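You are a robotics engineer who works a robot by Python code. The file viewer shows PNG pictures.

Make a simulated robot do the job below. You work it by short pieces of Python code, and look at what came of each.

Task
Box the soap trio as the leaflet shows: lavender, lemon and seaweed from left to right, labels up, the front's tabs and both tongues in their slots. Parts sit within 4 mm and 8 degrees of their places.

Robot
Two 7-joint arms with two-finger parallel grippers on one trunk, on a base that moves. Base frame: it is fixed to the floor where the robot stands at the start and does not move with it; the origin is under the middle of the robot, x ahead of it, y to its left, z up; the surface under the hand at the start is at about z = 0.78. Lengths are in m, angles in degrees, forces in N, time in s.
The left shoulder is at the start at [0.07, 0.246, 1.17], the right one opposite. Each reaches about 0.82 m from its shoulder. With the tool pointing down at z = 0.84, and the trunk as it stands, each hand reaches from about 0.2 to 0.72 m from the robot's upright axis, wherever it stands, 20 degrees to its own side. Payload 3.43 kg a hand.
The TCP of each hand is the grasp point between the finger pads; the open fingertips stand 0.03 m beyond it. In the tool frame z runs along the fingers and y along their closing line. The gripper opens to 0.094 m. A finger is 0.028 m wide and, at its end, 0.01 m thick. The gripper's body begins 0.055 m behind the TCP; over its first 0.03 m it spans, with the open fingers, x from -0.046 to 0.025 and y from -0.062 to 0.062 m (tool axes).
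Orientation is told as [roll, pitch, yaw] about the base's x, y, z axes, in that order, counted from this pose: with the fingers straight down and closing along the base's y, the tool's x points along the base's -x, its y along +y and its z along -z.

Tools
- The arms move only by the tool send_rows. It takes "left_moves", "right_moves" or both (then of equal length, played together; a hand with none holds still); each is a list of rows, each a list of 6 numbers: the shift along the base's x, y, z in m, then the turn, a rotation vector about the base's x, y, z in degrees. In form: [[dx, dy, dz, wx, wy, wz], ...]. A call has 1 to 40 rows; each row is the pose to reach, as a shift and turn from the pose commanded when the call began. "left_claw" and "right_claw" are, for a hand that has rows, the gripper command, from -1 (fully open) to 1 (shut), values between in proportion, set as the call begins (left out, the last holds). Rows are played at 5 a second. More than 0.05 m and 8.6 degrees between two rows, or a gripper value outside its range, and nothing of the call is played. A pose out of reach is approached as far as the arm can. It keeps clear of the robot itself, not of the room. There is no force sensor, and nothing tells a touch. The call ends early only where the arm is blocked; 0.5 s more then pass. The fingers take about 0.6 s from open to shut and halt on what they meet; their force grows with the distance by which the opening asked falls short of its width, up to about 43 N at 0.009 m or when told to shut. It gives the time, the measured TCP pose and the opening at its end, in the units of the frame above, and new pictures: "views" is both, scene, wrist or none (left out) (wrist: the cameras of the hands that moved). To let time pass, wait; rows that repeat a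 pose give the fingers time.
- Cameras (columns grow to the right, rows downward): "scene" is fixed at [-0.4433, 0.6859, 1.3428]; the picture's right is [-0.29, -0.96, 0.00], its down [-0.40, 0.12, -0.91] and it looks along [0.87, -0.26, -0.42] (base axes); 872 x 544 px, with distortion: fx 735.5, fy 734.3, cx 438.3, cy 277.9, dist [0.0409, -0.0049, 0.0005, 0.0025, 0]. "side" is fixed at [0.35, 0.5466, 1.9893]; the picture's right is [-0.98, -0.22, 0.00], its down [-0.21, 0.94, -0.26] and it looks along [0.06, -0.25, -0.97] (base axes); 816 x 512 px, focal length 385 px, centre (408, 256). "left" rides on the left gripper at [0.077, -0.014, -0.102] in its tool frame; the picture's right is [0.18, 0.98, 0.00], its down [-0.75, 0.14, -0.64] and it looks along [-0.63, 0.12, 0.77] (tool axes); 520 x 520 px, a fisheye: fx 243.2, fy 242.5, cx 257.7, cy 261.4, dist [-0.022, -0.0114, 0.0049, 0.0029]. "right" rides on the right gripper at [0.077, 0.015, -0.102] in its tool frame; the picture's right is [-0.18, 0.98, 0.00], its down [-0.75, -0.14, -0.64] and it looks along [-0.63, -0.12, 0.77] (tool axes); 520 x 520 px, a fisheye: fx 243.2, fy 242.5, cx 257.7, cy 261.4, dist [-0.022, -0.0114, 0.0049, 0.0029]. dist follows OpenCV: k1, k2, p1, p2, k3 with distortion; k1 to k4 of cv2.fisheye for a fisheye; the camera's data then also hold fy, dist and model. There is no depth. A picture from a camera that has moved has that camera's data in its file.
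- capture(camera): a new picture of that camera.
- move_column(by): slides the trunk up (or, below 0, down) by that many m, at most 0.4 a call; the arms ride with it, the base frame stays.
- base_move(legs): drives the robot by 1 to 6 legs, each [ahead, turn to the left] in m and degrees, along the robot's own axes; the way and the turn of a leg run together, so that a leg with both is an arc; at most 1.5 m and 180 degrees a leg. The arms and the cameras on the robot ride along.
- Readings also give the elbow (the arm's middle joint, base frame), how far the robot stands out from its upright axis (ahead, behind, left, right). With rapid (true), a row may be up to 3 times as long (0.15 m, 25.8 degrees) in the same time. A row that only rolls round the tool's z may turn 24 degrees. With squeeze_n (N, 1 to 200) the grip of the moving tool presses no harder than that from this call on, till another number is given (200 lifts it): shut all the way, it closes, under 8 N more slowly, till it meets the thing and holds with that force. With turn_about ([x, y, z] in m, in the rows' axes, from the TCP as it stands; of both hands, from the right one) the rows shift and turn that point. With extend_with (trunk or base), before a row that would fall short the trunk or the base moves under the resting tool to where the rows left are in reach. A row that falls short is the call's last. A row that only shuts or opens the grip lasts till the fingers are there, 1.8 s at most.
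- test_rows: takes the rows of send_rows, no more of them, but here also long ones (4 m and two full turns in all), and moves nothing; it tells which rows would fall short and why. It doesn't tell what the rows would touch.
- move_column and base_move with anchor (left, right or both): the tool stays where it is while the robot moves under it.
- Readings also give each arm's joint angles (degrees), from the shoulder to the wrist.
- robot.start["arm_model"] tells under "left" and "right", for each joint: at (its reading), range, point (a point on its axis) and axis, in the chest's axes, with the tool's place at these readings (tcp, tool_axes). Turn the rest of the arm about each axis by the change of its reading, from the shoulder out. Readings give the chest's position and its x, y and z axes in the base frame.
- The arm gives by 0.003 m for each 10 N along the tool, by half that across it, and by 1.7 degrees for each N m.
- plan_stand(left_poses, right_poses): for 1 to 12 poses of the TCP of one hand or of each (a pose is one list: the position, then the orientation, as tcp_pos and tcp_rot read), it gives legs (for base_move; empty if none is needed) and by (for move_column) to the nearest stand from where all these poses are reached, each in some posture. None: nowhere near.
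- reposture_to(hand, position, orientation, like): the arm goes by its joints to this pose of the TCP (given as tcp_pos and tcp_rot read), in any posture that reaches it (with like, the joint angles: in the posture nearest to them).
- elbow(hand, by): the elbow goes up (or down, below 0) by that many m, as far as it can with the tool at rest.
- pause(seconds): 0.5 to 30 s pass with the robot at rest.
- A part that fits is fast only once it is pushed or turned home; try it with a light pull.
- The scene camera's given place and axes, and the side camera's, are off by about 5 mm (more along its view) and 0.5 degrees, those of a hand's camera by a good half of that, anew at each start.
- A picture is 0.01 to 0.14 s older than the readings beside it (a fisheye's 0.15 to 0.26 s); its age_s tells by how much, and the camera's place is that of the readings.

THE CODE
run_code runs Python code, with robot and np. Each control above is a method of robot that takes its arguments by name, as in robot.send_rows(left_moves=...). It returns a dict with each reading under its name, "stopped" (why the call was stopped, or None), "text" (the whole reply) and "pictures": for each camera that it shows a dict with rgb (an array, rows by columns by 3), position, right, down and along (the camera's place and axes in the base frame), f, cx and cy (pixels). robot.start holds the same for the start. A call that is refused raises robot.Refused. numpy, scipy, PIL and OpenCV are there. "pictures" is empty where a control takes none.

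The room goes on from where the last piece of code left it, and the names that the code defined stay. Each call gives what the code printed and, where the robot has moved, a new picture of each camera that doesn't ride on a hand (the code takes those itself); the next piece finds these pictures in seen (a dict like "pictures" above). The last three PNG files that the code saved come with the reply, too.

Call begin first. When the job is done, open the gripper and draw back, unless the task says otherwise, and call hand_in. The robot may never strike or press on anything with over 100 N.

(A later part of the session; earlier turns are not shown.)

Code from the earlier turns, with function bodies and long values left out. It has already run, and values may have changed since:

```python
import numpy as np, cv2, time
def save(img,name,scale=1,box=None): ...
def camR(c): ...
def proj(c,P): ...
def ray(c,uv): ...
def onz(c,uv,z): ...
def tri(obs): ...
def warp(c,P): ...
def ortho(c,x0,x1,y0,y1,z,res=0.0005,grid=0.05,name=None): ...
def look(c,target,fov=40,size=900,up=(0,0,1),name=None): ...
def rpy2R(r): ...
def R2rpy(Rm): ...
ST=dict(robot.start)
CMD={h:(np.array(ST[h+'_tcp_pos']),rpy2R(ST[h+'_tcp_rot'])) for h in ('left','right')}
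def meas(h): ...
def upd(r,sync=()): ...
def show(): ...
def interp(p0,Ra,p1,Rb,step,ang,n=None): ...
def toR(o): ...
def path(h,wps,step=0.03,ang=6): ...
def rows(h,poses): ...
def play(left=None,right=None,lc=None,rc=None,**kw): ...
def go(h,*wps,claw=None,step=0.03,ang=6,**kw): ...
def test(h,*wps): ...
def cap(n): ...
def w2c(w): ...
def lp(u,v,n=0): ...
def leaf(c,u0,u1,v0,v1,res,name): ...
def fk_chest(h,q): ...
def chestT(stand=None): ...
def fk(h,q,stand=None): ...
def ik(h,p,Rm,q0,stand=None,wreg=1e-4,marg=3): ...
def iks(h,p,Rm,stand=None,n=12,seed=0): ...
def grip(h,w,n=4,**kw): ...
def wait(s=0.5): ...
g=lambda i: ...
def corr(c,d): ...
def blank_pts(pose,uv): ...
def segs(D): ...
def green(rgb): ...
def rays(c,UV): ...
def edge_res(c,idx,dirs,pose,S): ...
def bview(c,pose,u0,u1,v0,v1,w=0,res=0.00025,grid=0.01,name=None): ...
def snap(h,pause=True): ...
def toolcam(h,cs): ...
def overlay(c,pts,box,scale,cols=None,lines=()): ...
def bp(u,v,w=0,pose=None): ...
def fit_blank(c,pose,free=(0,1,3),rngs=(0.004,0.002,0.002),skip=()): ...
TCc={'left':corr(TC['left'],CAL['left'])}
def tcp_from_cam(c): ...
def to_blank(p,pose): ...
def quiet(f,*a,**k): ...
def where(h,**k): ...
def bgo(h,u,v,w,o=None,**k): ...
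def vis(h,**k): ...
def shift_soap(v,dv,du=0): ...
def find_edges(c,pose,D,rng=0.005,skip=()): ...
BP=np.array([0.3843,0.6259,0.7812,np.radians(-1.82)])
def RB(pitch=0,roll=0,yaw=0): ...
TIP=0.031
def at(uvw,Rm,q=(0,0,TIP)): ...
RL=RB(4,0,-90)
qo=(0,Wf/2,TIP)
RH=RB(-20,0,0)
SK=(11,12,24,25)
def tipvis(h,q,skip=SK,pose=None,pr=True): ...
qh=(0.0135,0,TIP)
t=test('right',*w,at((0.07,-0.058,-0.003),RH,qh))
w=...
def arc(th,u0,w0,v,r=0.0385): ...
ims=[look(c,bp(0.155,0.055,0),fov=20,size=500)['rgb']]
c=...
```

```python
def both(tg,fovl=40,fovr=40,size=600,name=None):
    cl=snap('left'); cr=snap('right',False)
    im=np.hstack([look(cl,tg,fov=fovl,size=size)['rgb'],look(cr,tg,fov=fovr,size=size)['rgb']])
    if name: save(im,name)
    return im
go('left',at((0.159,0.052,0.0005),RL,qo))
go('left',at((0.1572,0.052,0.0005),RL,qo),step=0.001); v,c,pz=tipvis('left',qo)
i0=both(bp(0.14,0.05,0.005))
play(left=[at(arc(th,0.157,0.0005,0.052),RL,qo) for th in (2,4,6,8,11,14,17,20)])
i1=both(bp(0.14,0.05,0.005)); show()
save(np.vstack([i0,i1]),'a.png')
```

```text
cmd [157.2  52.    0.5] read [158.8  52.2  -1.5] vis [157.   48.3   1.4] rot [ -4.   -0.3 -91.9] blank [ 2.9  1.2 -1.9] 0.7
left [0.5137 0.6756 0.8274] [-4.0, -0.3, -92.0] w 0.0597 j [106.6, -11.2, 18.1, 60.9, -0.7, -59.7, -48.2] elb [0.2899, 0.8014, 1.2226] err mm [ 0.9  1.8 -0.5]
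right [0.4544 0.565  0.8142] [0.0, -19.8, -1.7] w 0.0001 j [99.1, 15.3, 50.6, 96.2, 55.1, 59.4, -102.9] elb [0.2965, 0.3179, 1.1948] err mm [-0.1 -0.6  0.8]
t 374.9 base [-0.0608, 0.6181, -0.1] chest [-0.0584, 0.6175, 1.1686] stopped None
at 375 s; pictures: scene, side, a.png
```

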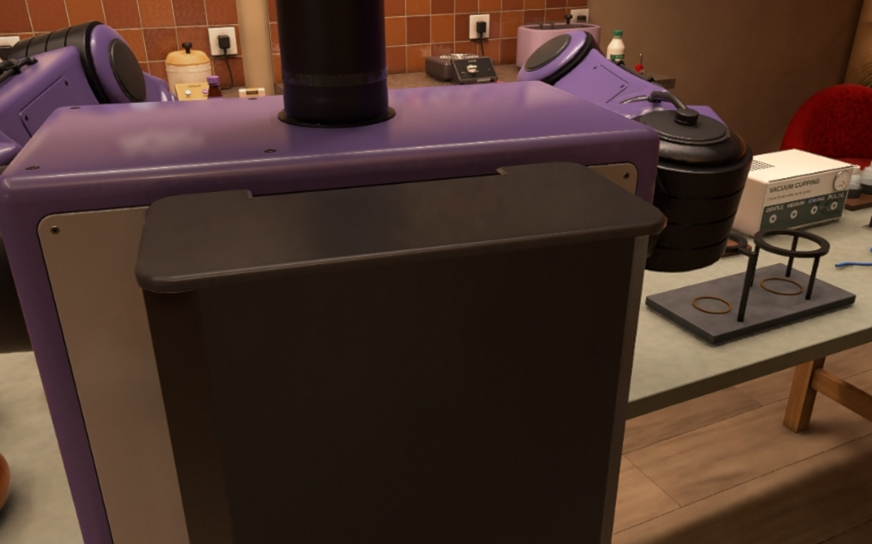

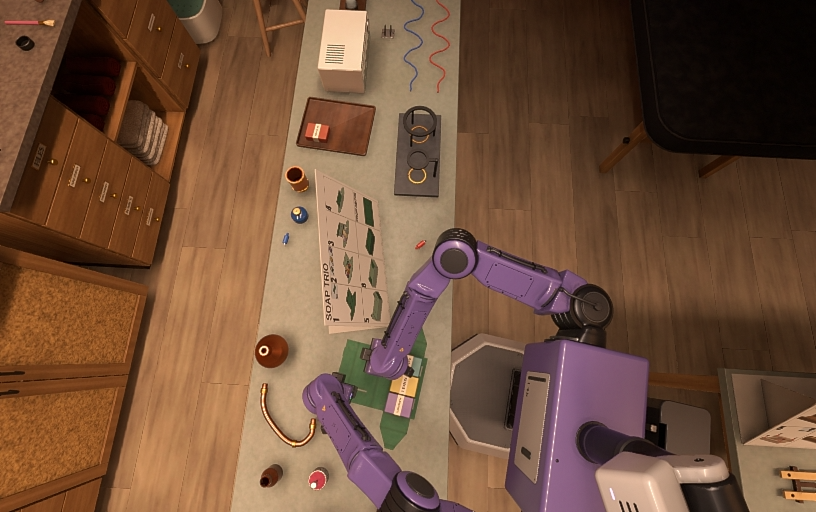

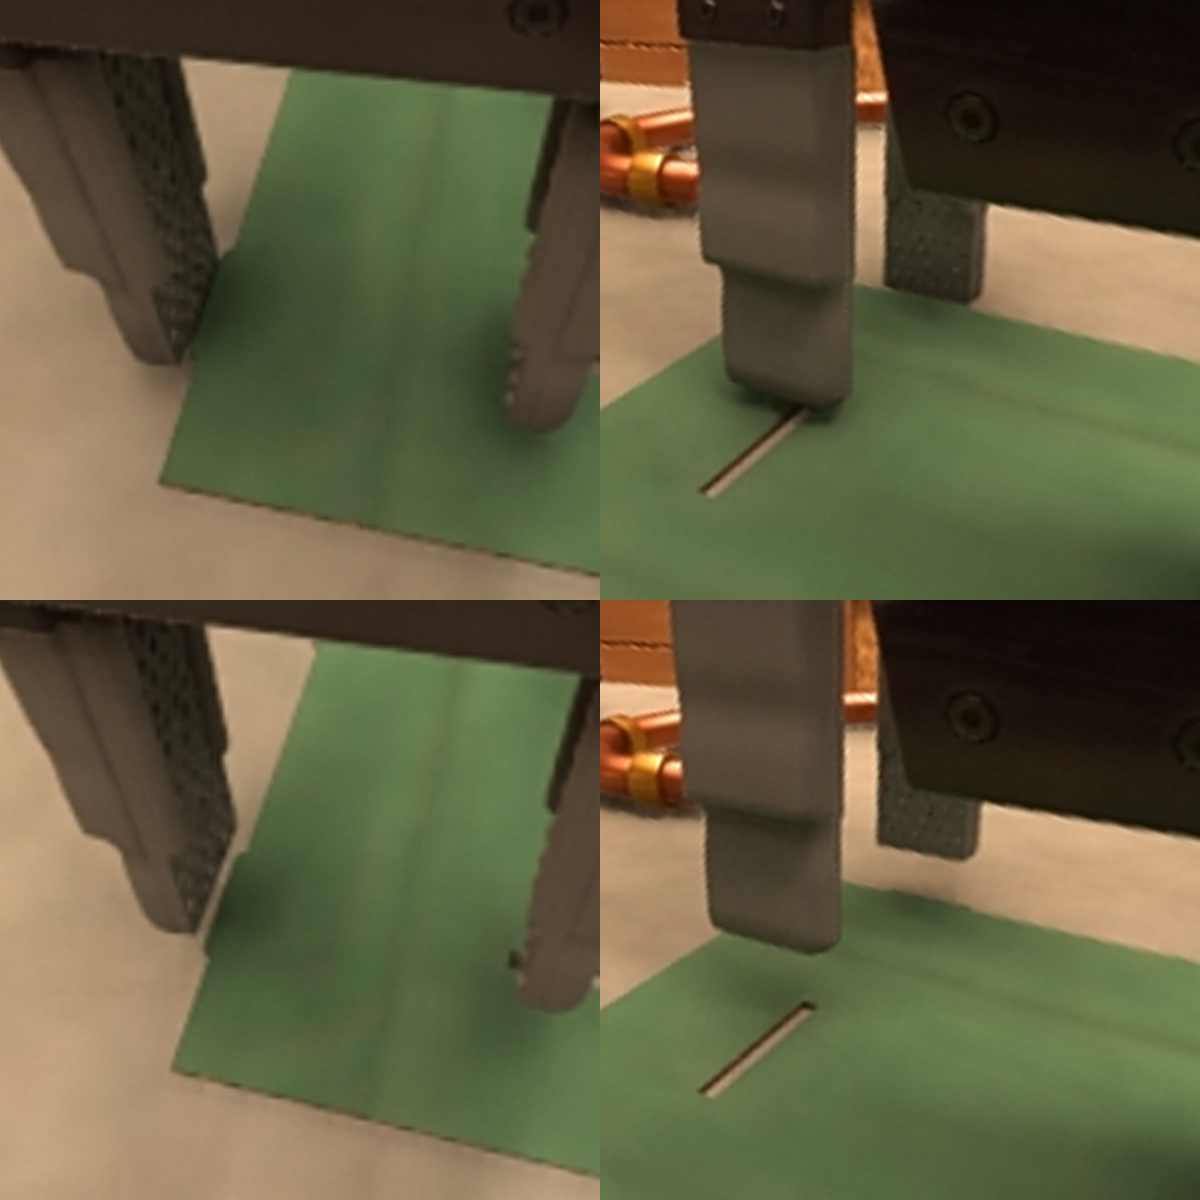

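```python
go('right',at((0.07,-0.058,-0.003),RH,qh))
go('left',at((0.161,0.052,0.008),RL,qo),at((0.161,0.052,0.0005),RL,qo),step=0.003)
v,c,pz=tipvis('left',qo); i0=both(bp(0.14,0.05,0.005))
pts=[(159,0.5),(157.5,0.5),(156,0.5),(155,1.2),(154.2,2.2),(153.4,3.4),(152.6,5),(151.8,7),(151,9),(150,11.5),(149,14)]
play(left=[at((u/1000,0.052,w/1000),RL,qo) for u,w in pts])
i1=both(bp(0.14,0.05,0.005)); show()
save(np.vstack([i0,i1]),'a.png')
```

```text
cmd [161.   52.    0.5] read [160.4  52.4  -0.6] vis [159.3  49.    1.9] rot [ -4.   -0.2 -92. ] blank [ 1.2  1.2 -0. ] 0.7
left [0.507  0.674  0.8273] [-3.9, -0.3, -92.0] w 0.0597 j [107.8, -11.2, 18.1, 63.3, -1.1, -58.1, -48.2] elb [0.288, 0.7942, 1.2283] err mm [-0.1 -0.  -0.9]
right [0.4543 0.565  0.8141] [-0.1, -19.9, -1.7] w 0.0001 j [99.0, 15.2, 50.5, 96.2, 54.9, 59.5, -102.8] elb [0.2965, 0.3179, 1.1948] err mm [-0.2 -0.6  2.2]
t 380.9 base [-0.0608, 0.6181, -0.1] chest [-0.0591, 0.6188, 1.1685] stopped None
at 381 s; pictures: scene, side, a.png
```

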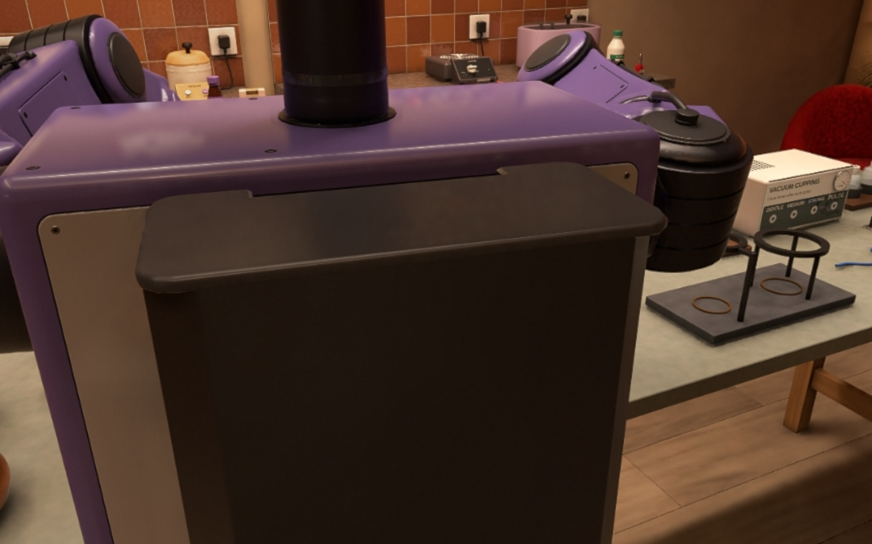

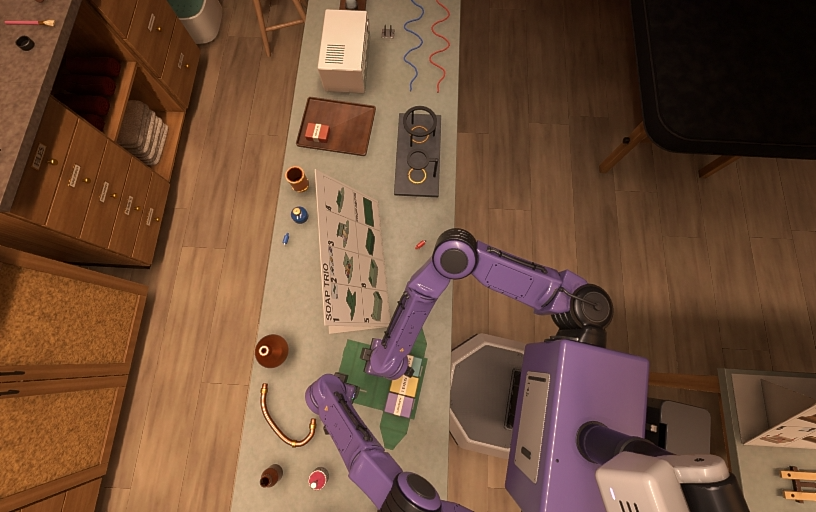

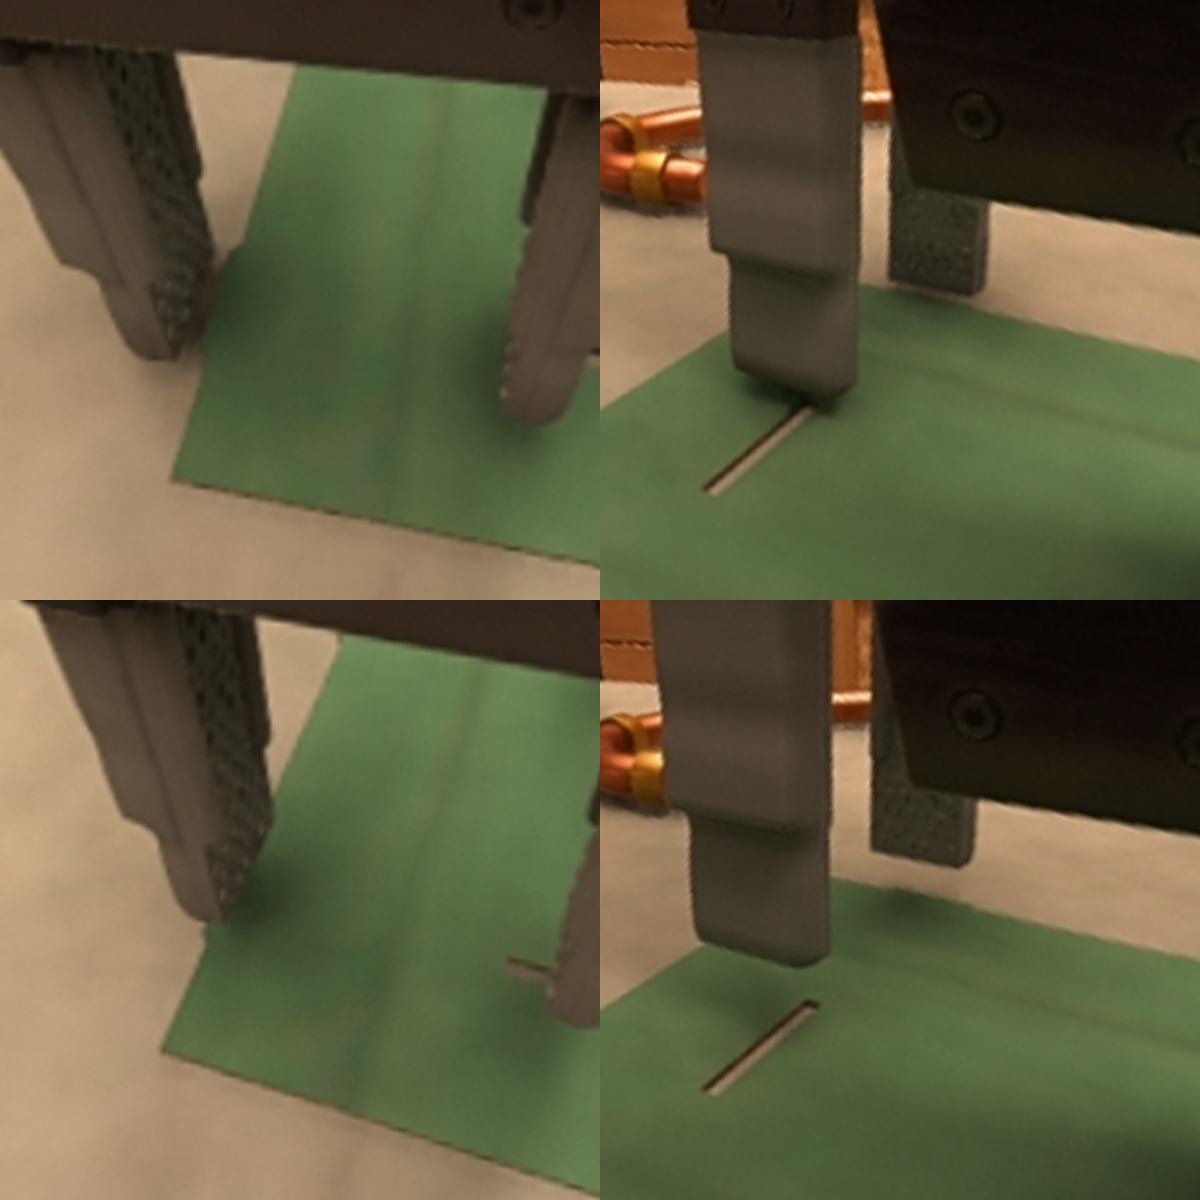

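```python
RL=RB(3,0,-90)
go('left',at((0.161,0.052,0.010),RL,qo),at((0.161,0.052,-0.0012),RL,qo),step=0.003)
v,c,pz=tipvis('left',qo)
go('left',at((0.1575,0.052,-0.0012),RL,qo),step=0.001)
v,c,pz=tipvis('left',qo); i0=both(bp(0.14,0.05,0.005))
pts=[(156.5,-1),(155.5,-0.3),(154.5,0.6),(153.6,1.5),(152.8,2.5),(152,3.6),(151.2,5),(150.5,7),(149.7,9),(149,11.5),(148,14)]
play(left=[at((u/1000,0.052,w/1000),RL,qo) for u,w in pts])
i1=both(bp(0.14,0.05,0.005)); show()
save(np.vstack([i0,i1]),'a.png')
```

```text
cmd [161.   52.   -1.2] read [160.9  52.   -1.5] vis [160.2  48.9   0.7] rot [ -2.9  -0.1 -92. ] blank [ 1.3  1.8 -1.3] 0.7
cmd [157.5  52.   -1.2] read [158.7  52.6  -1.4] vis [156.9  48.4   0.3] rot [ -2.7  -0.1 -92.1] blank [ 3.1  1.5 -1.7] 0.6
left [0.5062 0.6749 0.8265] [-3.0, 0.0, -91.9] w 0.0599 j [108.6, -11.5, 17.8, 64.8, -1.9, -56.0, -48.2] elb [0.2872, 0.7946, 1.2321] err mm [ 0.6  0.8 -1.2]
right [0.4541 0.5666 0.8137] [-0.1, -19.9, -1.7] w 0.0001 j [99.0, 15.1, 50.6, 96.2, 55.0, 59.5, -102.8] elb [0.2949, 0.3192, 1.1956] err mm [-0.4  1.   1.8]
t 388.8 base [-0.0608, 0.6181, -0.1] chest [-0.0591, 0.6189, 1.1685] stopped None
at 389 s; pictures: scene, side, a.png
```

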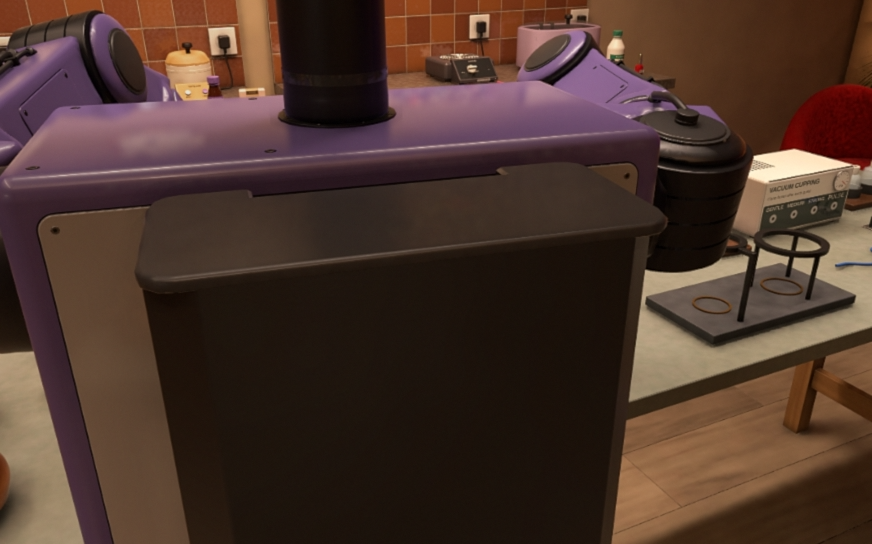

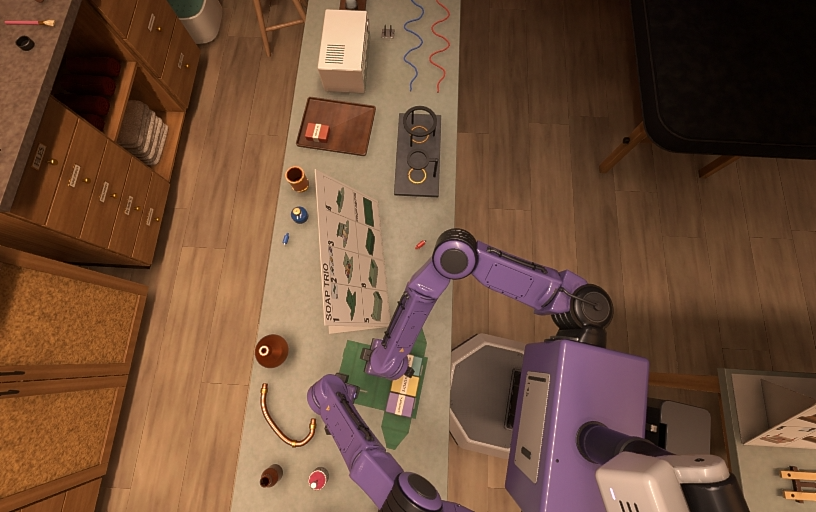

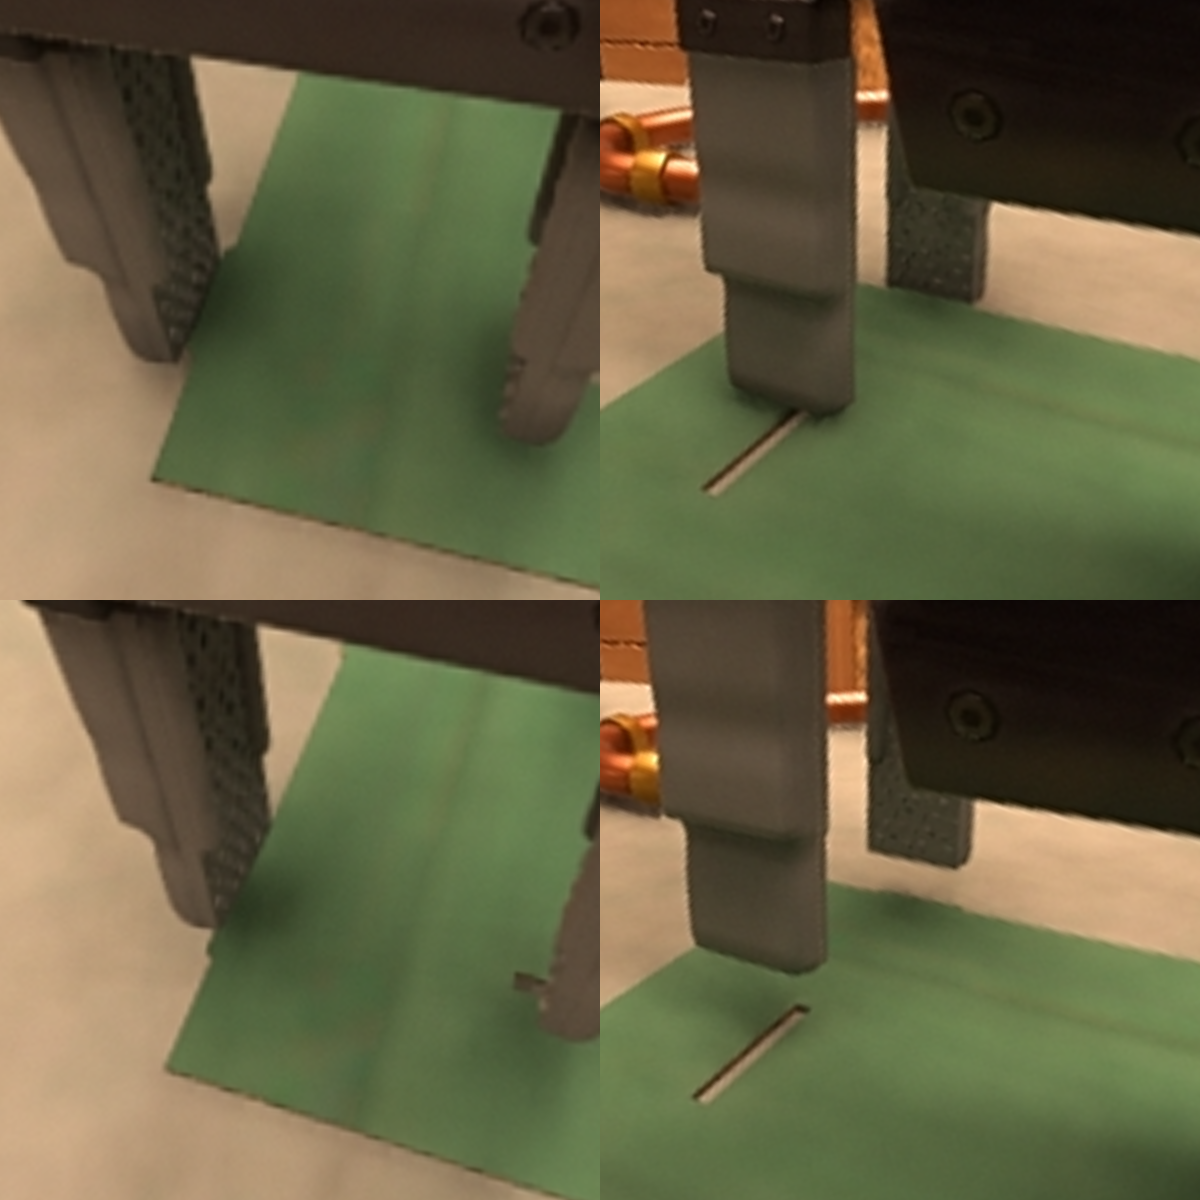

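```python
go('right',at((0.07,-0.058,0.02),RH,qh),step=0.006)
go('right',at((0.03,-0.085,0.10),RH))
go('left',at((0.15,0.052,0.07),RL,qo))
c=snap('right'); BP=fit_blank(c,BP,free=(0,1,3),rngs=(0.008,0.004,0.002,0.002),skip=SK)
pz=fit_blank(c,BP,free=(0,1,2,3),skip=SK)
c2=snap('left'); pz2=fit_blank(c2,BP,free=(0,1,2,3),skip=SK)
save(bview(c,pz,-0.1,0.17,-0.19,0.19,res=0.00035),'a.png')
```

```text
blank fit n 128 rms 0.26 [0.3828 0.625  0.7812] 0.26
blank fit n 129 rms 0.25 [0.3829 0.625  0.7811] 0.26
blank fit n 105 rms 0.33 [0.3833 0.6262 0.7824] -0.06
at 393 s; pictures: scene, side, a.png
```

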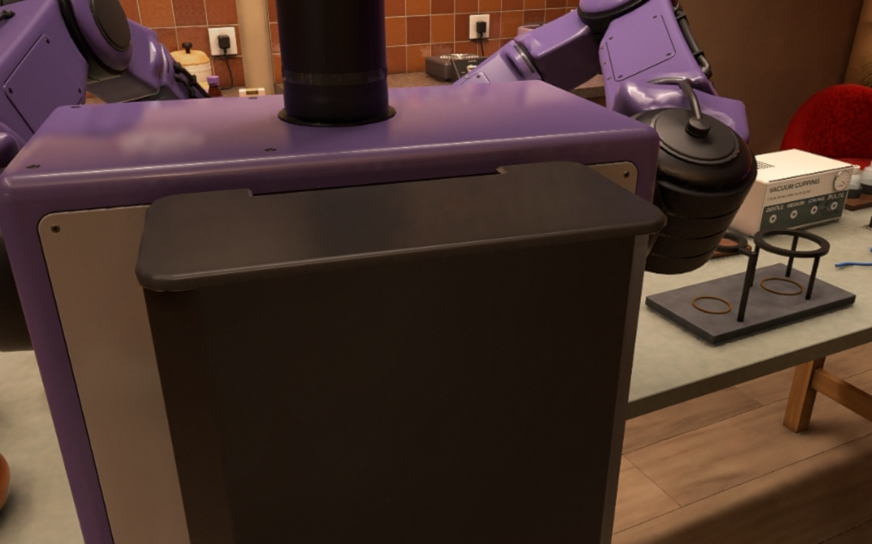

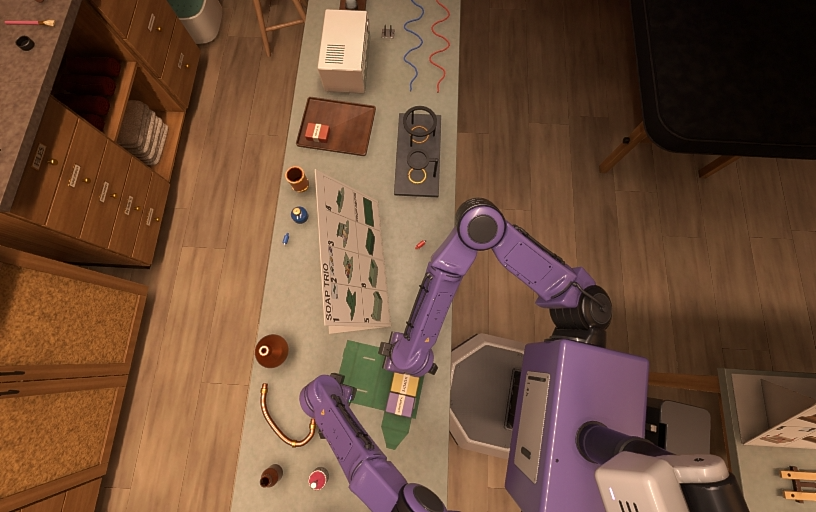

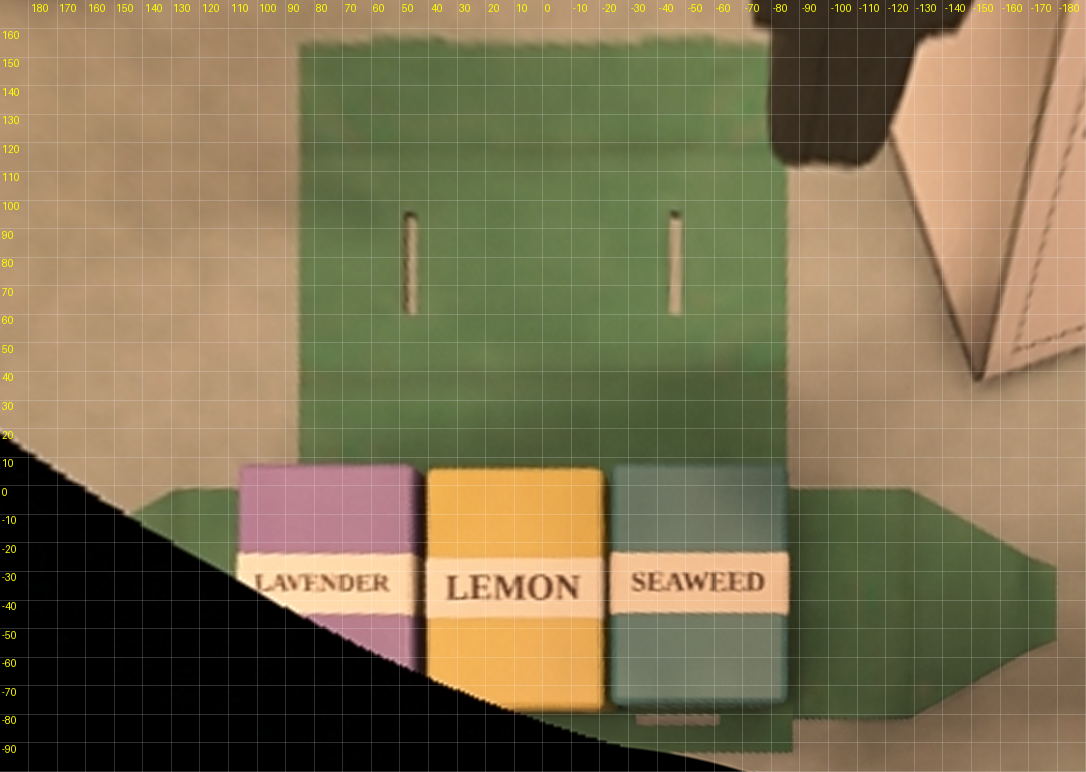

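```python
BP=np.array([0.3831,0.6256,0.7812,np.radians(0.1)])
RO=RB(-20,0,35)
go('right',at((0.0,-0.11,0.07),RO))
Wf=0.08; qo=(0,Wf/2,TIP); RL=RB(2.5,0,-90)
w=[at((0.163,0.0,0.05),RL,qo),at((0.163,0.0,0.008),RL,qo)]
print(test('left',*w))
go('left',w[0],claw=w2c(Wf)); go('left',w[1],step=0.012)
go('left',at((0.162,0.0,-0.0012),RL,qo),step=0.003)
v,c,pz=tipvis('left',qo)
go('left',at((0.155,0.0,-0.0012),RL,qo),step=0.001)
v,c,pz=tipvis('left',qo); i0=both(bp(0.14,0.0,0.005),fovr=50)
pts=[(153.5,-0.5),(152,0.8),(150.5,2.2),(149,4),(147.5,6.5),(146,10),(145,14),(144,18)]
play(left=[at((u/1000,0.0,w/1000),RL,qo) for u,w in pts])
i1=both(bp(0.14,0.0,0.005),fovr=50); show()
save(np.vstack([i0,i1]),'a.png')
```

```text
every row is in reach
cmd [162.    0.   -1.2] read [163.4  -0.5  -1.3] vis [162.   -0.5   0.5] rot [ -2.5  -0.2 -90. ] blank [ 1.9 -0.2 -1.6] 0.0
cmd [155.    0.   -1.2] read [155.6   0.4  -1.9] vis [ 1.554e+02  1.000e-01 -4.000e-01] rot [ -2.5  -0.1 -90. ] blank [ 0.5 -0.3 -1.6] -0.1
left [0.4886 0.6261 0.8316] [-2.5, -0.2, -90.1] w 0.0798 j [108.7, -13.3, 24.6, 65.3, -8.9, -57.3, -36.8] elb [0.2846, 0.781, 1.2304] err mm [ 0.1  0.3 -0.3]
right [0.372  0.5177 0.8826] [-11.8, -16.1, 37.0] w 0.0001 j [118.9, 25.1, 43.3, 124.0, 54.6, 58.8, -128.7] elb [0.258, 0.2636, 1.2748] err mm [-0.7  2.1  2.3]
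t 403.9 base [-0.0608, 0.6181, -0.1] chest [-0.0586, 0.6172, 1.1646] stopped None
at 404 s; pictures: scene, side, a.png
```

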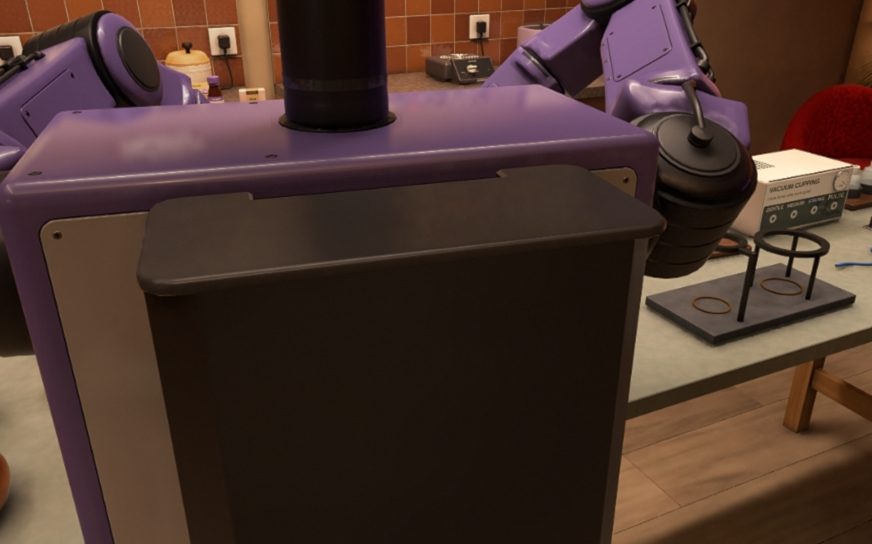

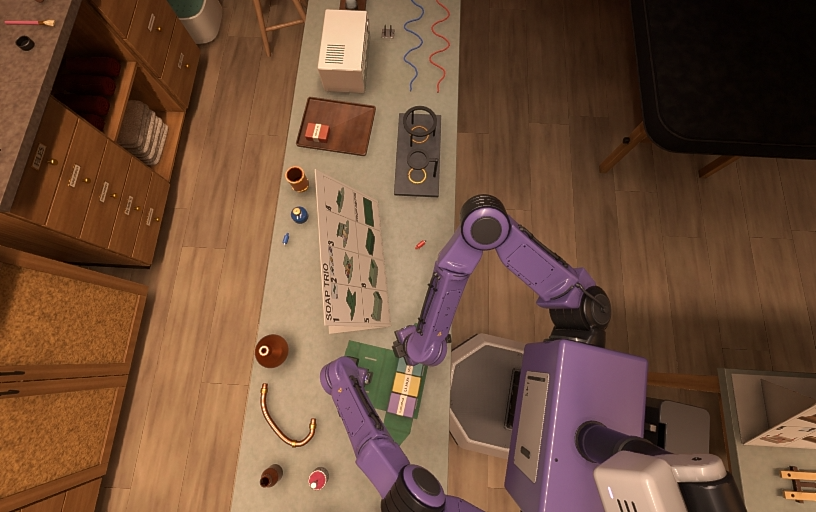

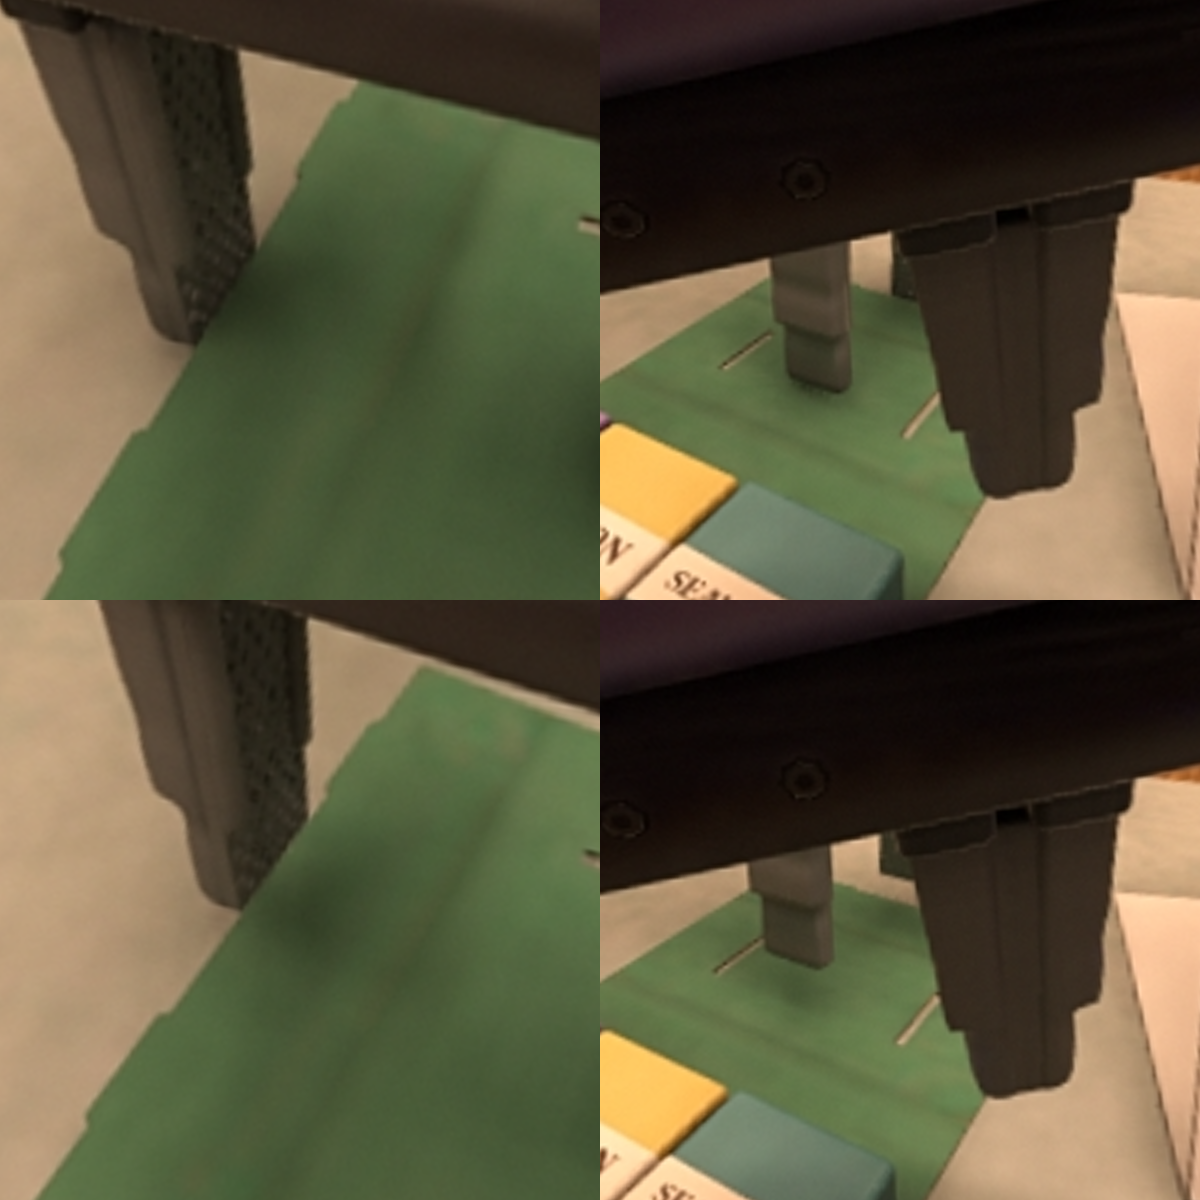

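```python
t=TCc['left']
for uv in [(141.5,281.5),(396.5,310),(120,328),(409,348)]:
    d=ray(t,uv); p=t['position']; print(uv,[np.round((p+d*(z-p[2])/d[2])*1000,1) for z in (-0.055,)],np.round((p+d*(0.02-p[0])/d[0])*1000,1))
go('left',at((0.15,0.03,0.08),RL,qo))
go('right',at((0.03,-0.085,0.10),RB(-20,0,0)))
c=snap('right'); pz=fit_blank(c,BP-[0.005,0,0,0],free=(0,1,3),rngs=(0.008,0.004,0.002,0.002),skip=SK)
c2=snap('left'); pz2=fit_blank(c2,pz,free=(0,1,2,3),skip=SK)
vc=look(c2,meas('right')[0]+[0,0,0.06],fov=70,name='a.png')
vc=look(c,meas('left')[0]+[0,0,0.06],fov=70,name='b.png')
```

```text
(141.5, 281.5) [array([ 26.1, -43.9, -55. ])] [ 20.  -46.8 -49.6]
(396.5, 310) [array([ 26.9,  45.4, -55. ])] [ 20.   53.5 -48.8]
(120, 328) [array([ -5.9, -59.9, -55. ])] [ 20.  -47.4 -69.5]
(409, 348) [array([ -2.4,  77.6, -55. ])] [ 20.   51.9 -68. ]
blank fit n 132 rms 0.26 [0.3775 0.6241 0.7812] 0.1
blank fit n 113 rms 0.33 [0.3793 0.6252 0.782 ] -0.1
at 408 s; pictures: scene, side, a.png, b.png
```

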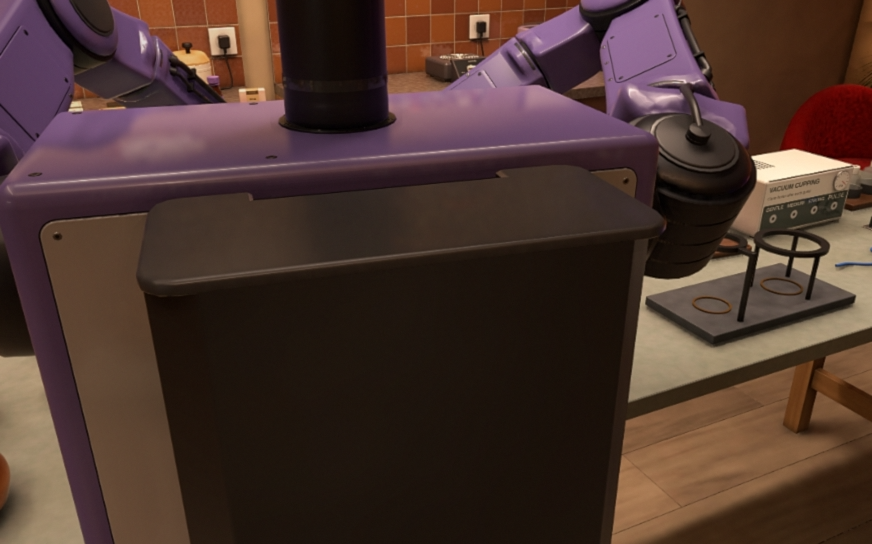

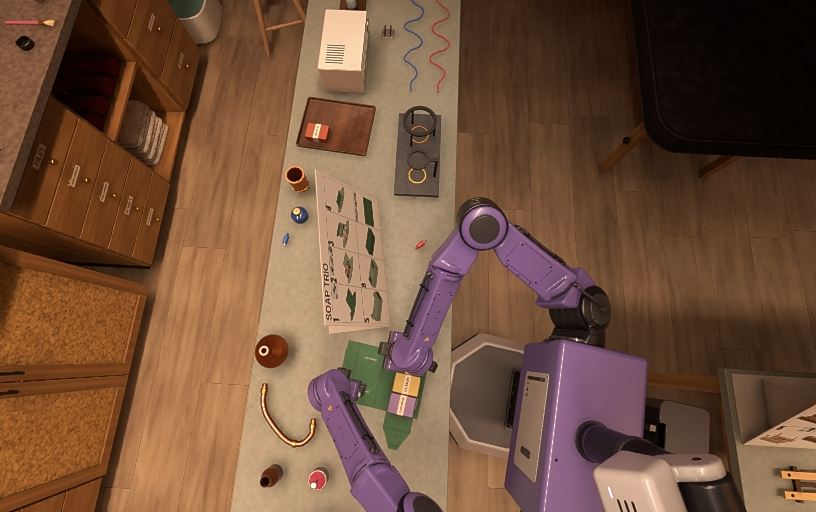

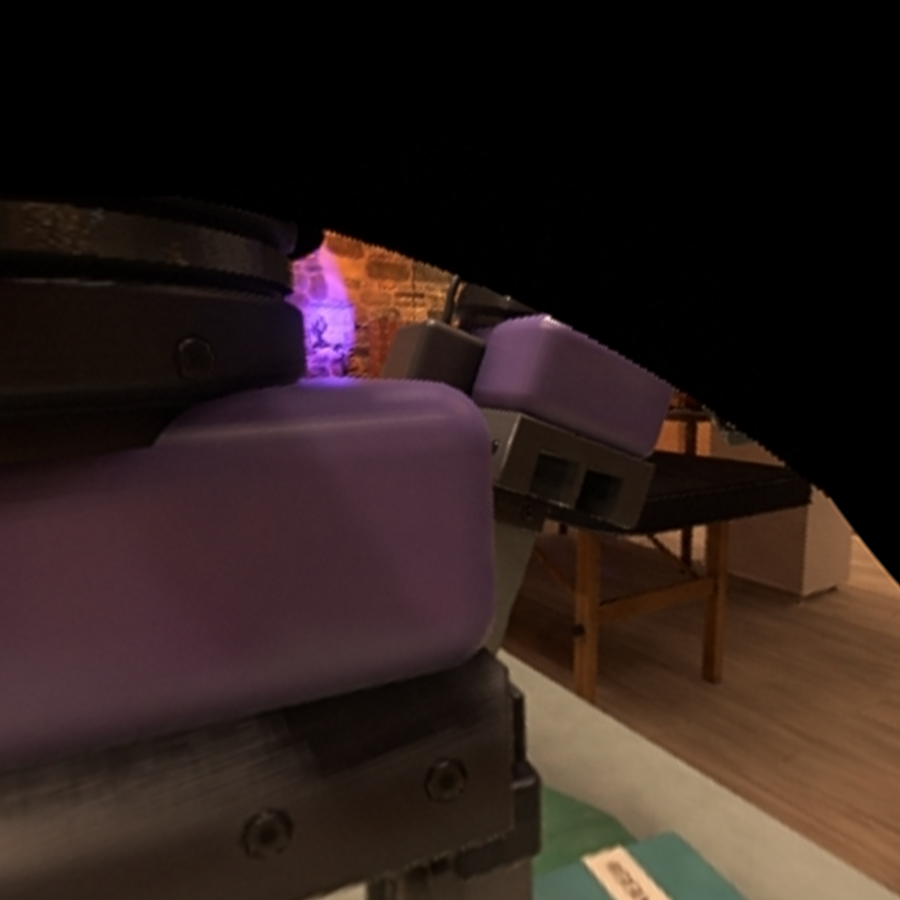

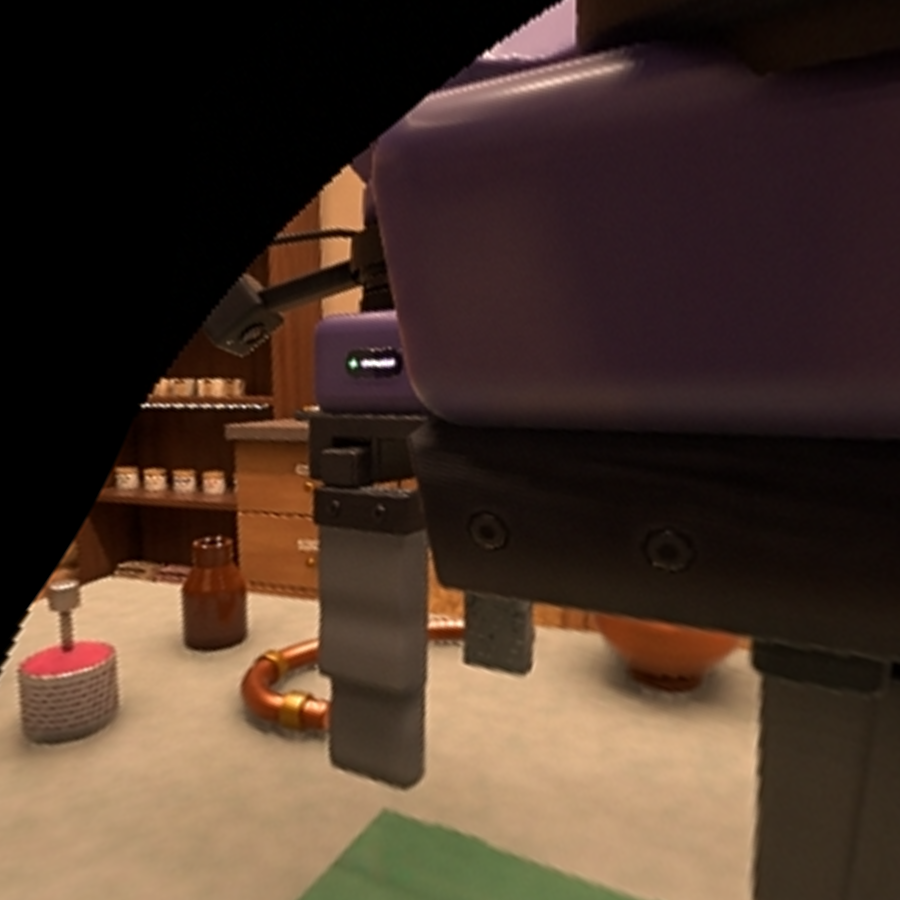

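```python
BP=np.array([0.3784,0.6247,0.7812,np.radians(0.0)])
Wf=0.05; qo=(0,Wf/2,TIP); RL=RB(3,0,-90); RH=RB(-35,0,0)
wl=[at((0.19,0.03,0.08),RL,qo)]
wr=[at((0.06,-0.04,0.07),RH,qh),at((0.072,0,0.03),RH,qh),at((0.072,0,0.006),RH,qh)]
print(test('left',*wl)); print(test('right',*wr))
go('left',*wl,claw=w2c(Wf)); go('right',*wr[:2],claw=w2c(0.07)); go('right',wr[2],step=0.01)
for w in (0.003,0.001,-0.001,-0.003,-0.004):
    go('right',at((0.072,0,w),RH,qh),step=0.001); wait(0.5); print(w,np.round(to_blank(meas('right')[0]+meas('right')[1]@np.array(qh),BP)*1000,1),ST['right_tcp_rot'])
w=[at((0.175,0.0,0.04),RL,qo),at((0.163,0.0,0.008),RL,qo)]
t=test('left',*w,at((0.15,0,0.015),RL,qo)); print(t)
if 'every' in t:
    go('left',w[0]); go('left',w[1],step=0.012)
    go('left',at((0.162,0.0,-0.0012),RL,qo),step=0.003)
    v,c,pz=tipvis('left',qo)
    i0=both(bp(0.14,0.0,0.005),name='a.png')
```

```text
every row is in reach
every row is in reach
0.003 [71.3 -0.1  2.7] [0.0, -34.8, 0.2]
0.001 [72.3  0.8  2.6] [0.0, -34.8, 0.2]
-0.001 [74.   0.6  0.5] [0.0, -34.8, 0.2]
-0.003 [74.1  0.6  0.3] [-0.1, -35.1, 0.2]
-0.004 [74.   0.6  0.3] [-0.1, -35.1, 0.2]
every row is in reach
cmd [162.    0.   -1.2] read [162.5   0.4  -2.2] vis [ 1.612e+02 -1.000e-01  1.200e+00] rot [ -3.   -0.1 -90. ] blank [ 1.   0.4 -2.8] 0.0
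at 423 s; pictures: scene, side, a.png
```

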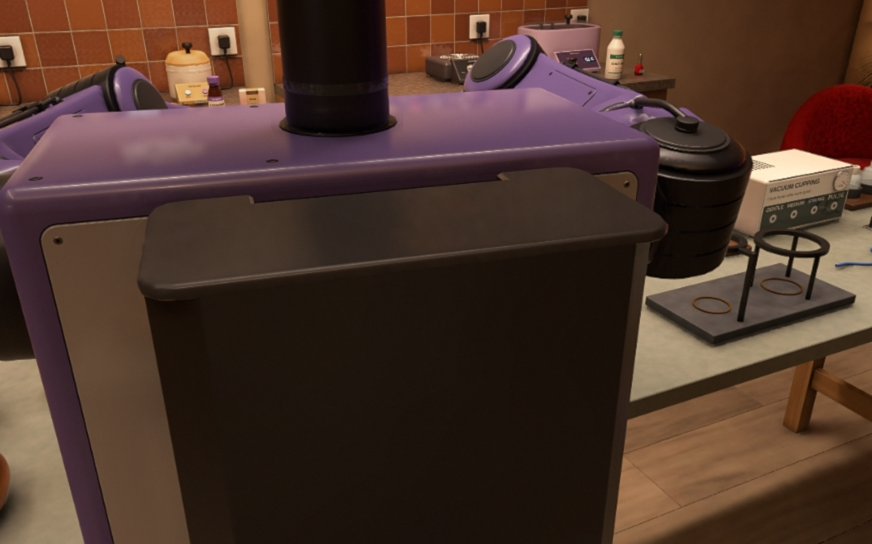

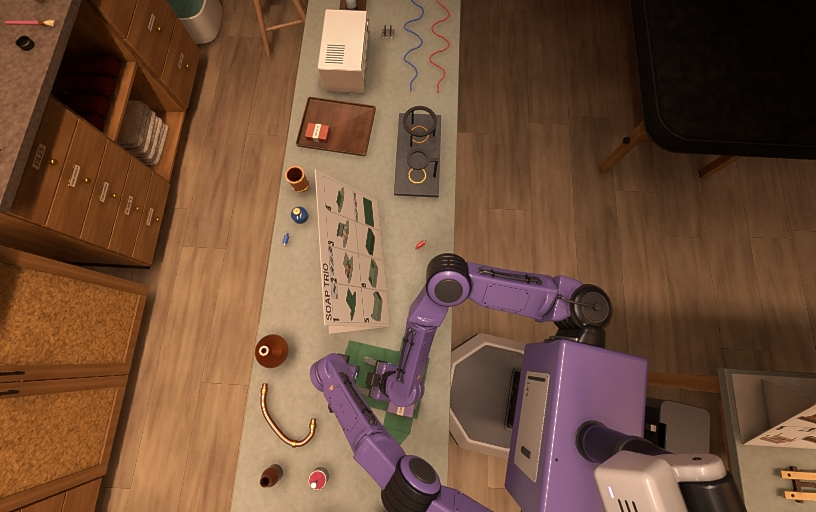

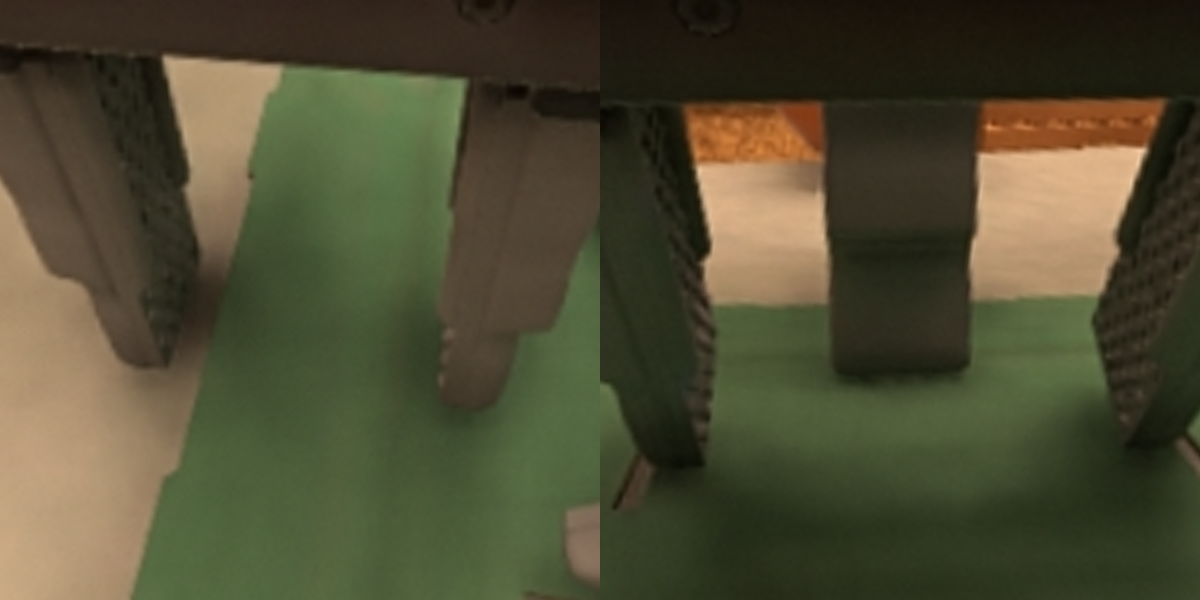

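```python
go('left',at((0.1528,0.0,-0.0012),RL,qo),step=0.0015)
v,c,pz=tipvis('left',qo); i0=both(bp(0.14,0.0,0.005))
pts=[(152.5,0.5),(152.1,2.5),(151.6,5),(151,8)]
play(left=[at((u/1000,0.0,w/1000),RL,qo) for u,w in pts])
i1=both(bp(0.14,0.0,0.005)); show()
save(np.vstack([i0,i1]),'a.png')
```

```text
cmd [152.8   0.   -1.2] read [156.3   1.5  -0.9] vis [ 1.545e+02 -1.000e-01  2.100e+00] rot [ -2.6  -0.2 -90. ] blank [ 1.1  0.8 -2.6] 0.1
left [0.5064 0.6248 0.8214] [-3.0, -0.2, -89.9] w 0.0496 j [103.3, -13.7, 24.6, 56.3, -8.0, -62.3, -37.4] elb [0.288, 0.7818, 1.2002] err mm [ 0.3  0.1 -0.1]
right [0.4456 0.6253 0.8146] [0.0, -35.1, 0.2] w 0.0697 j [99.5, 3.3, 48.0, 98.0, 33.7, 65.7, -81.4] elb [0.3028, 0.3759, 1.1914] err mm [1.9 0.6 4.3]
t 427.0 base [-0.0608, 0.6181, -0.1] chest [-0.0597, 0.6181, 1.1628] stopped None
at 427 s; pictures: scene, side, a.png
```

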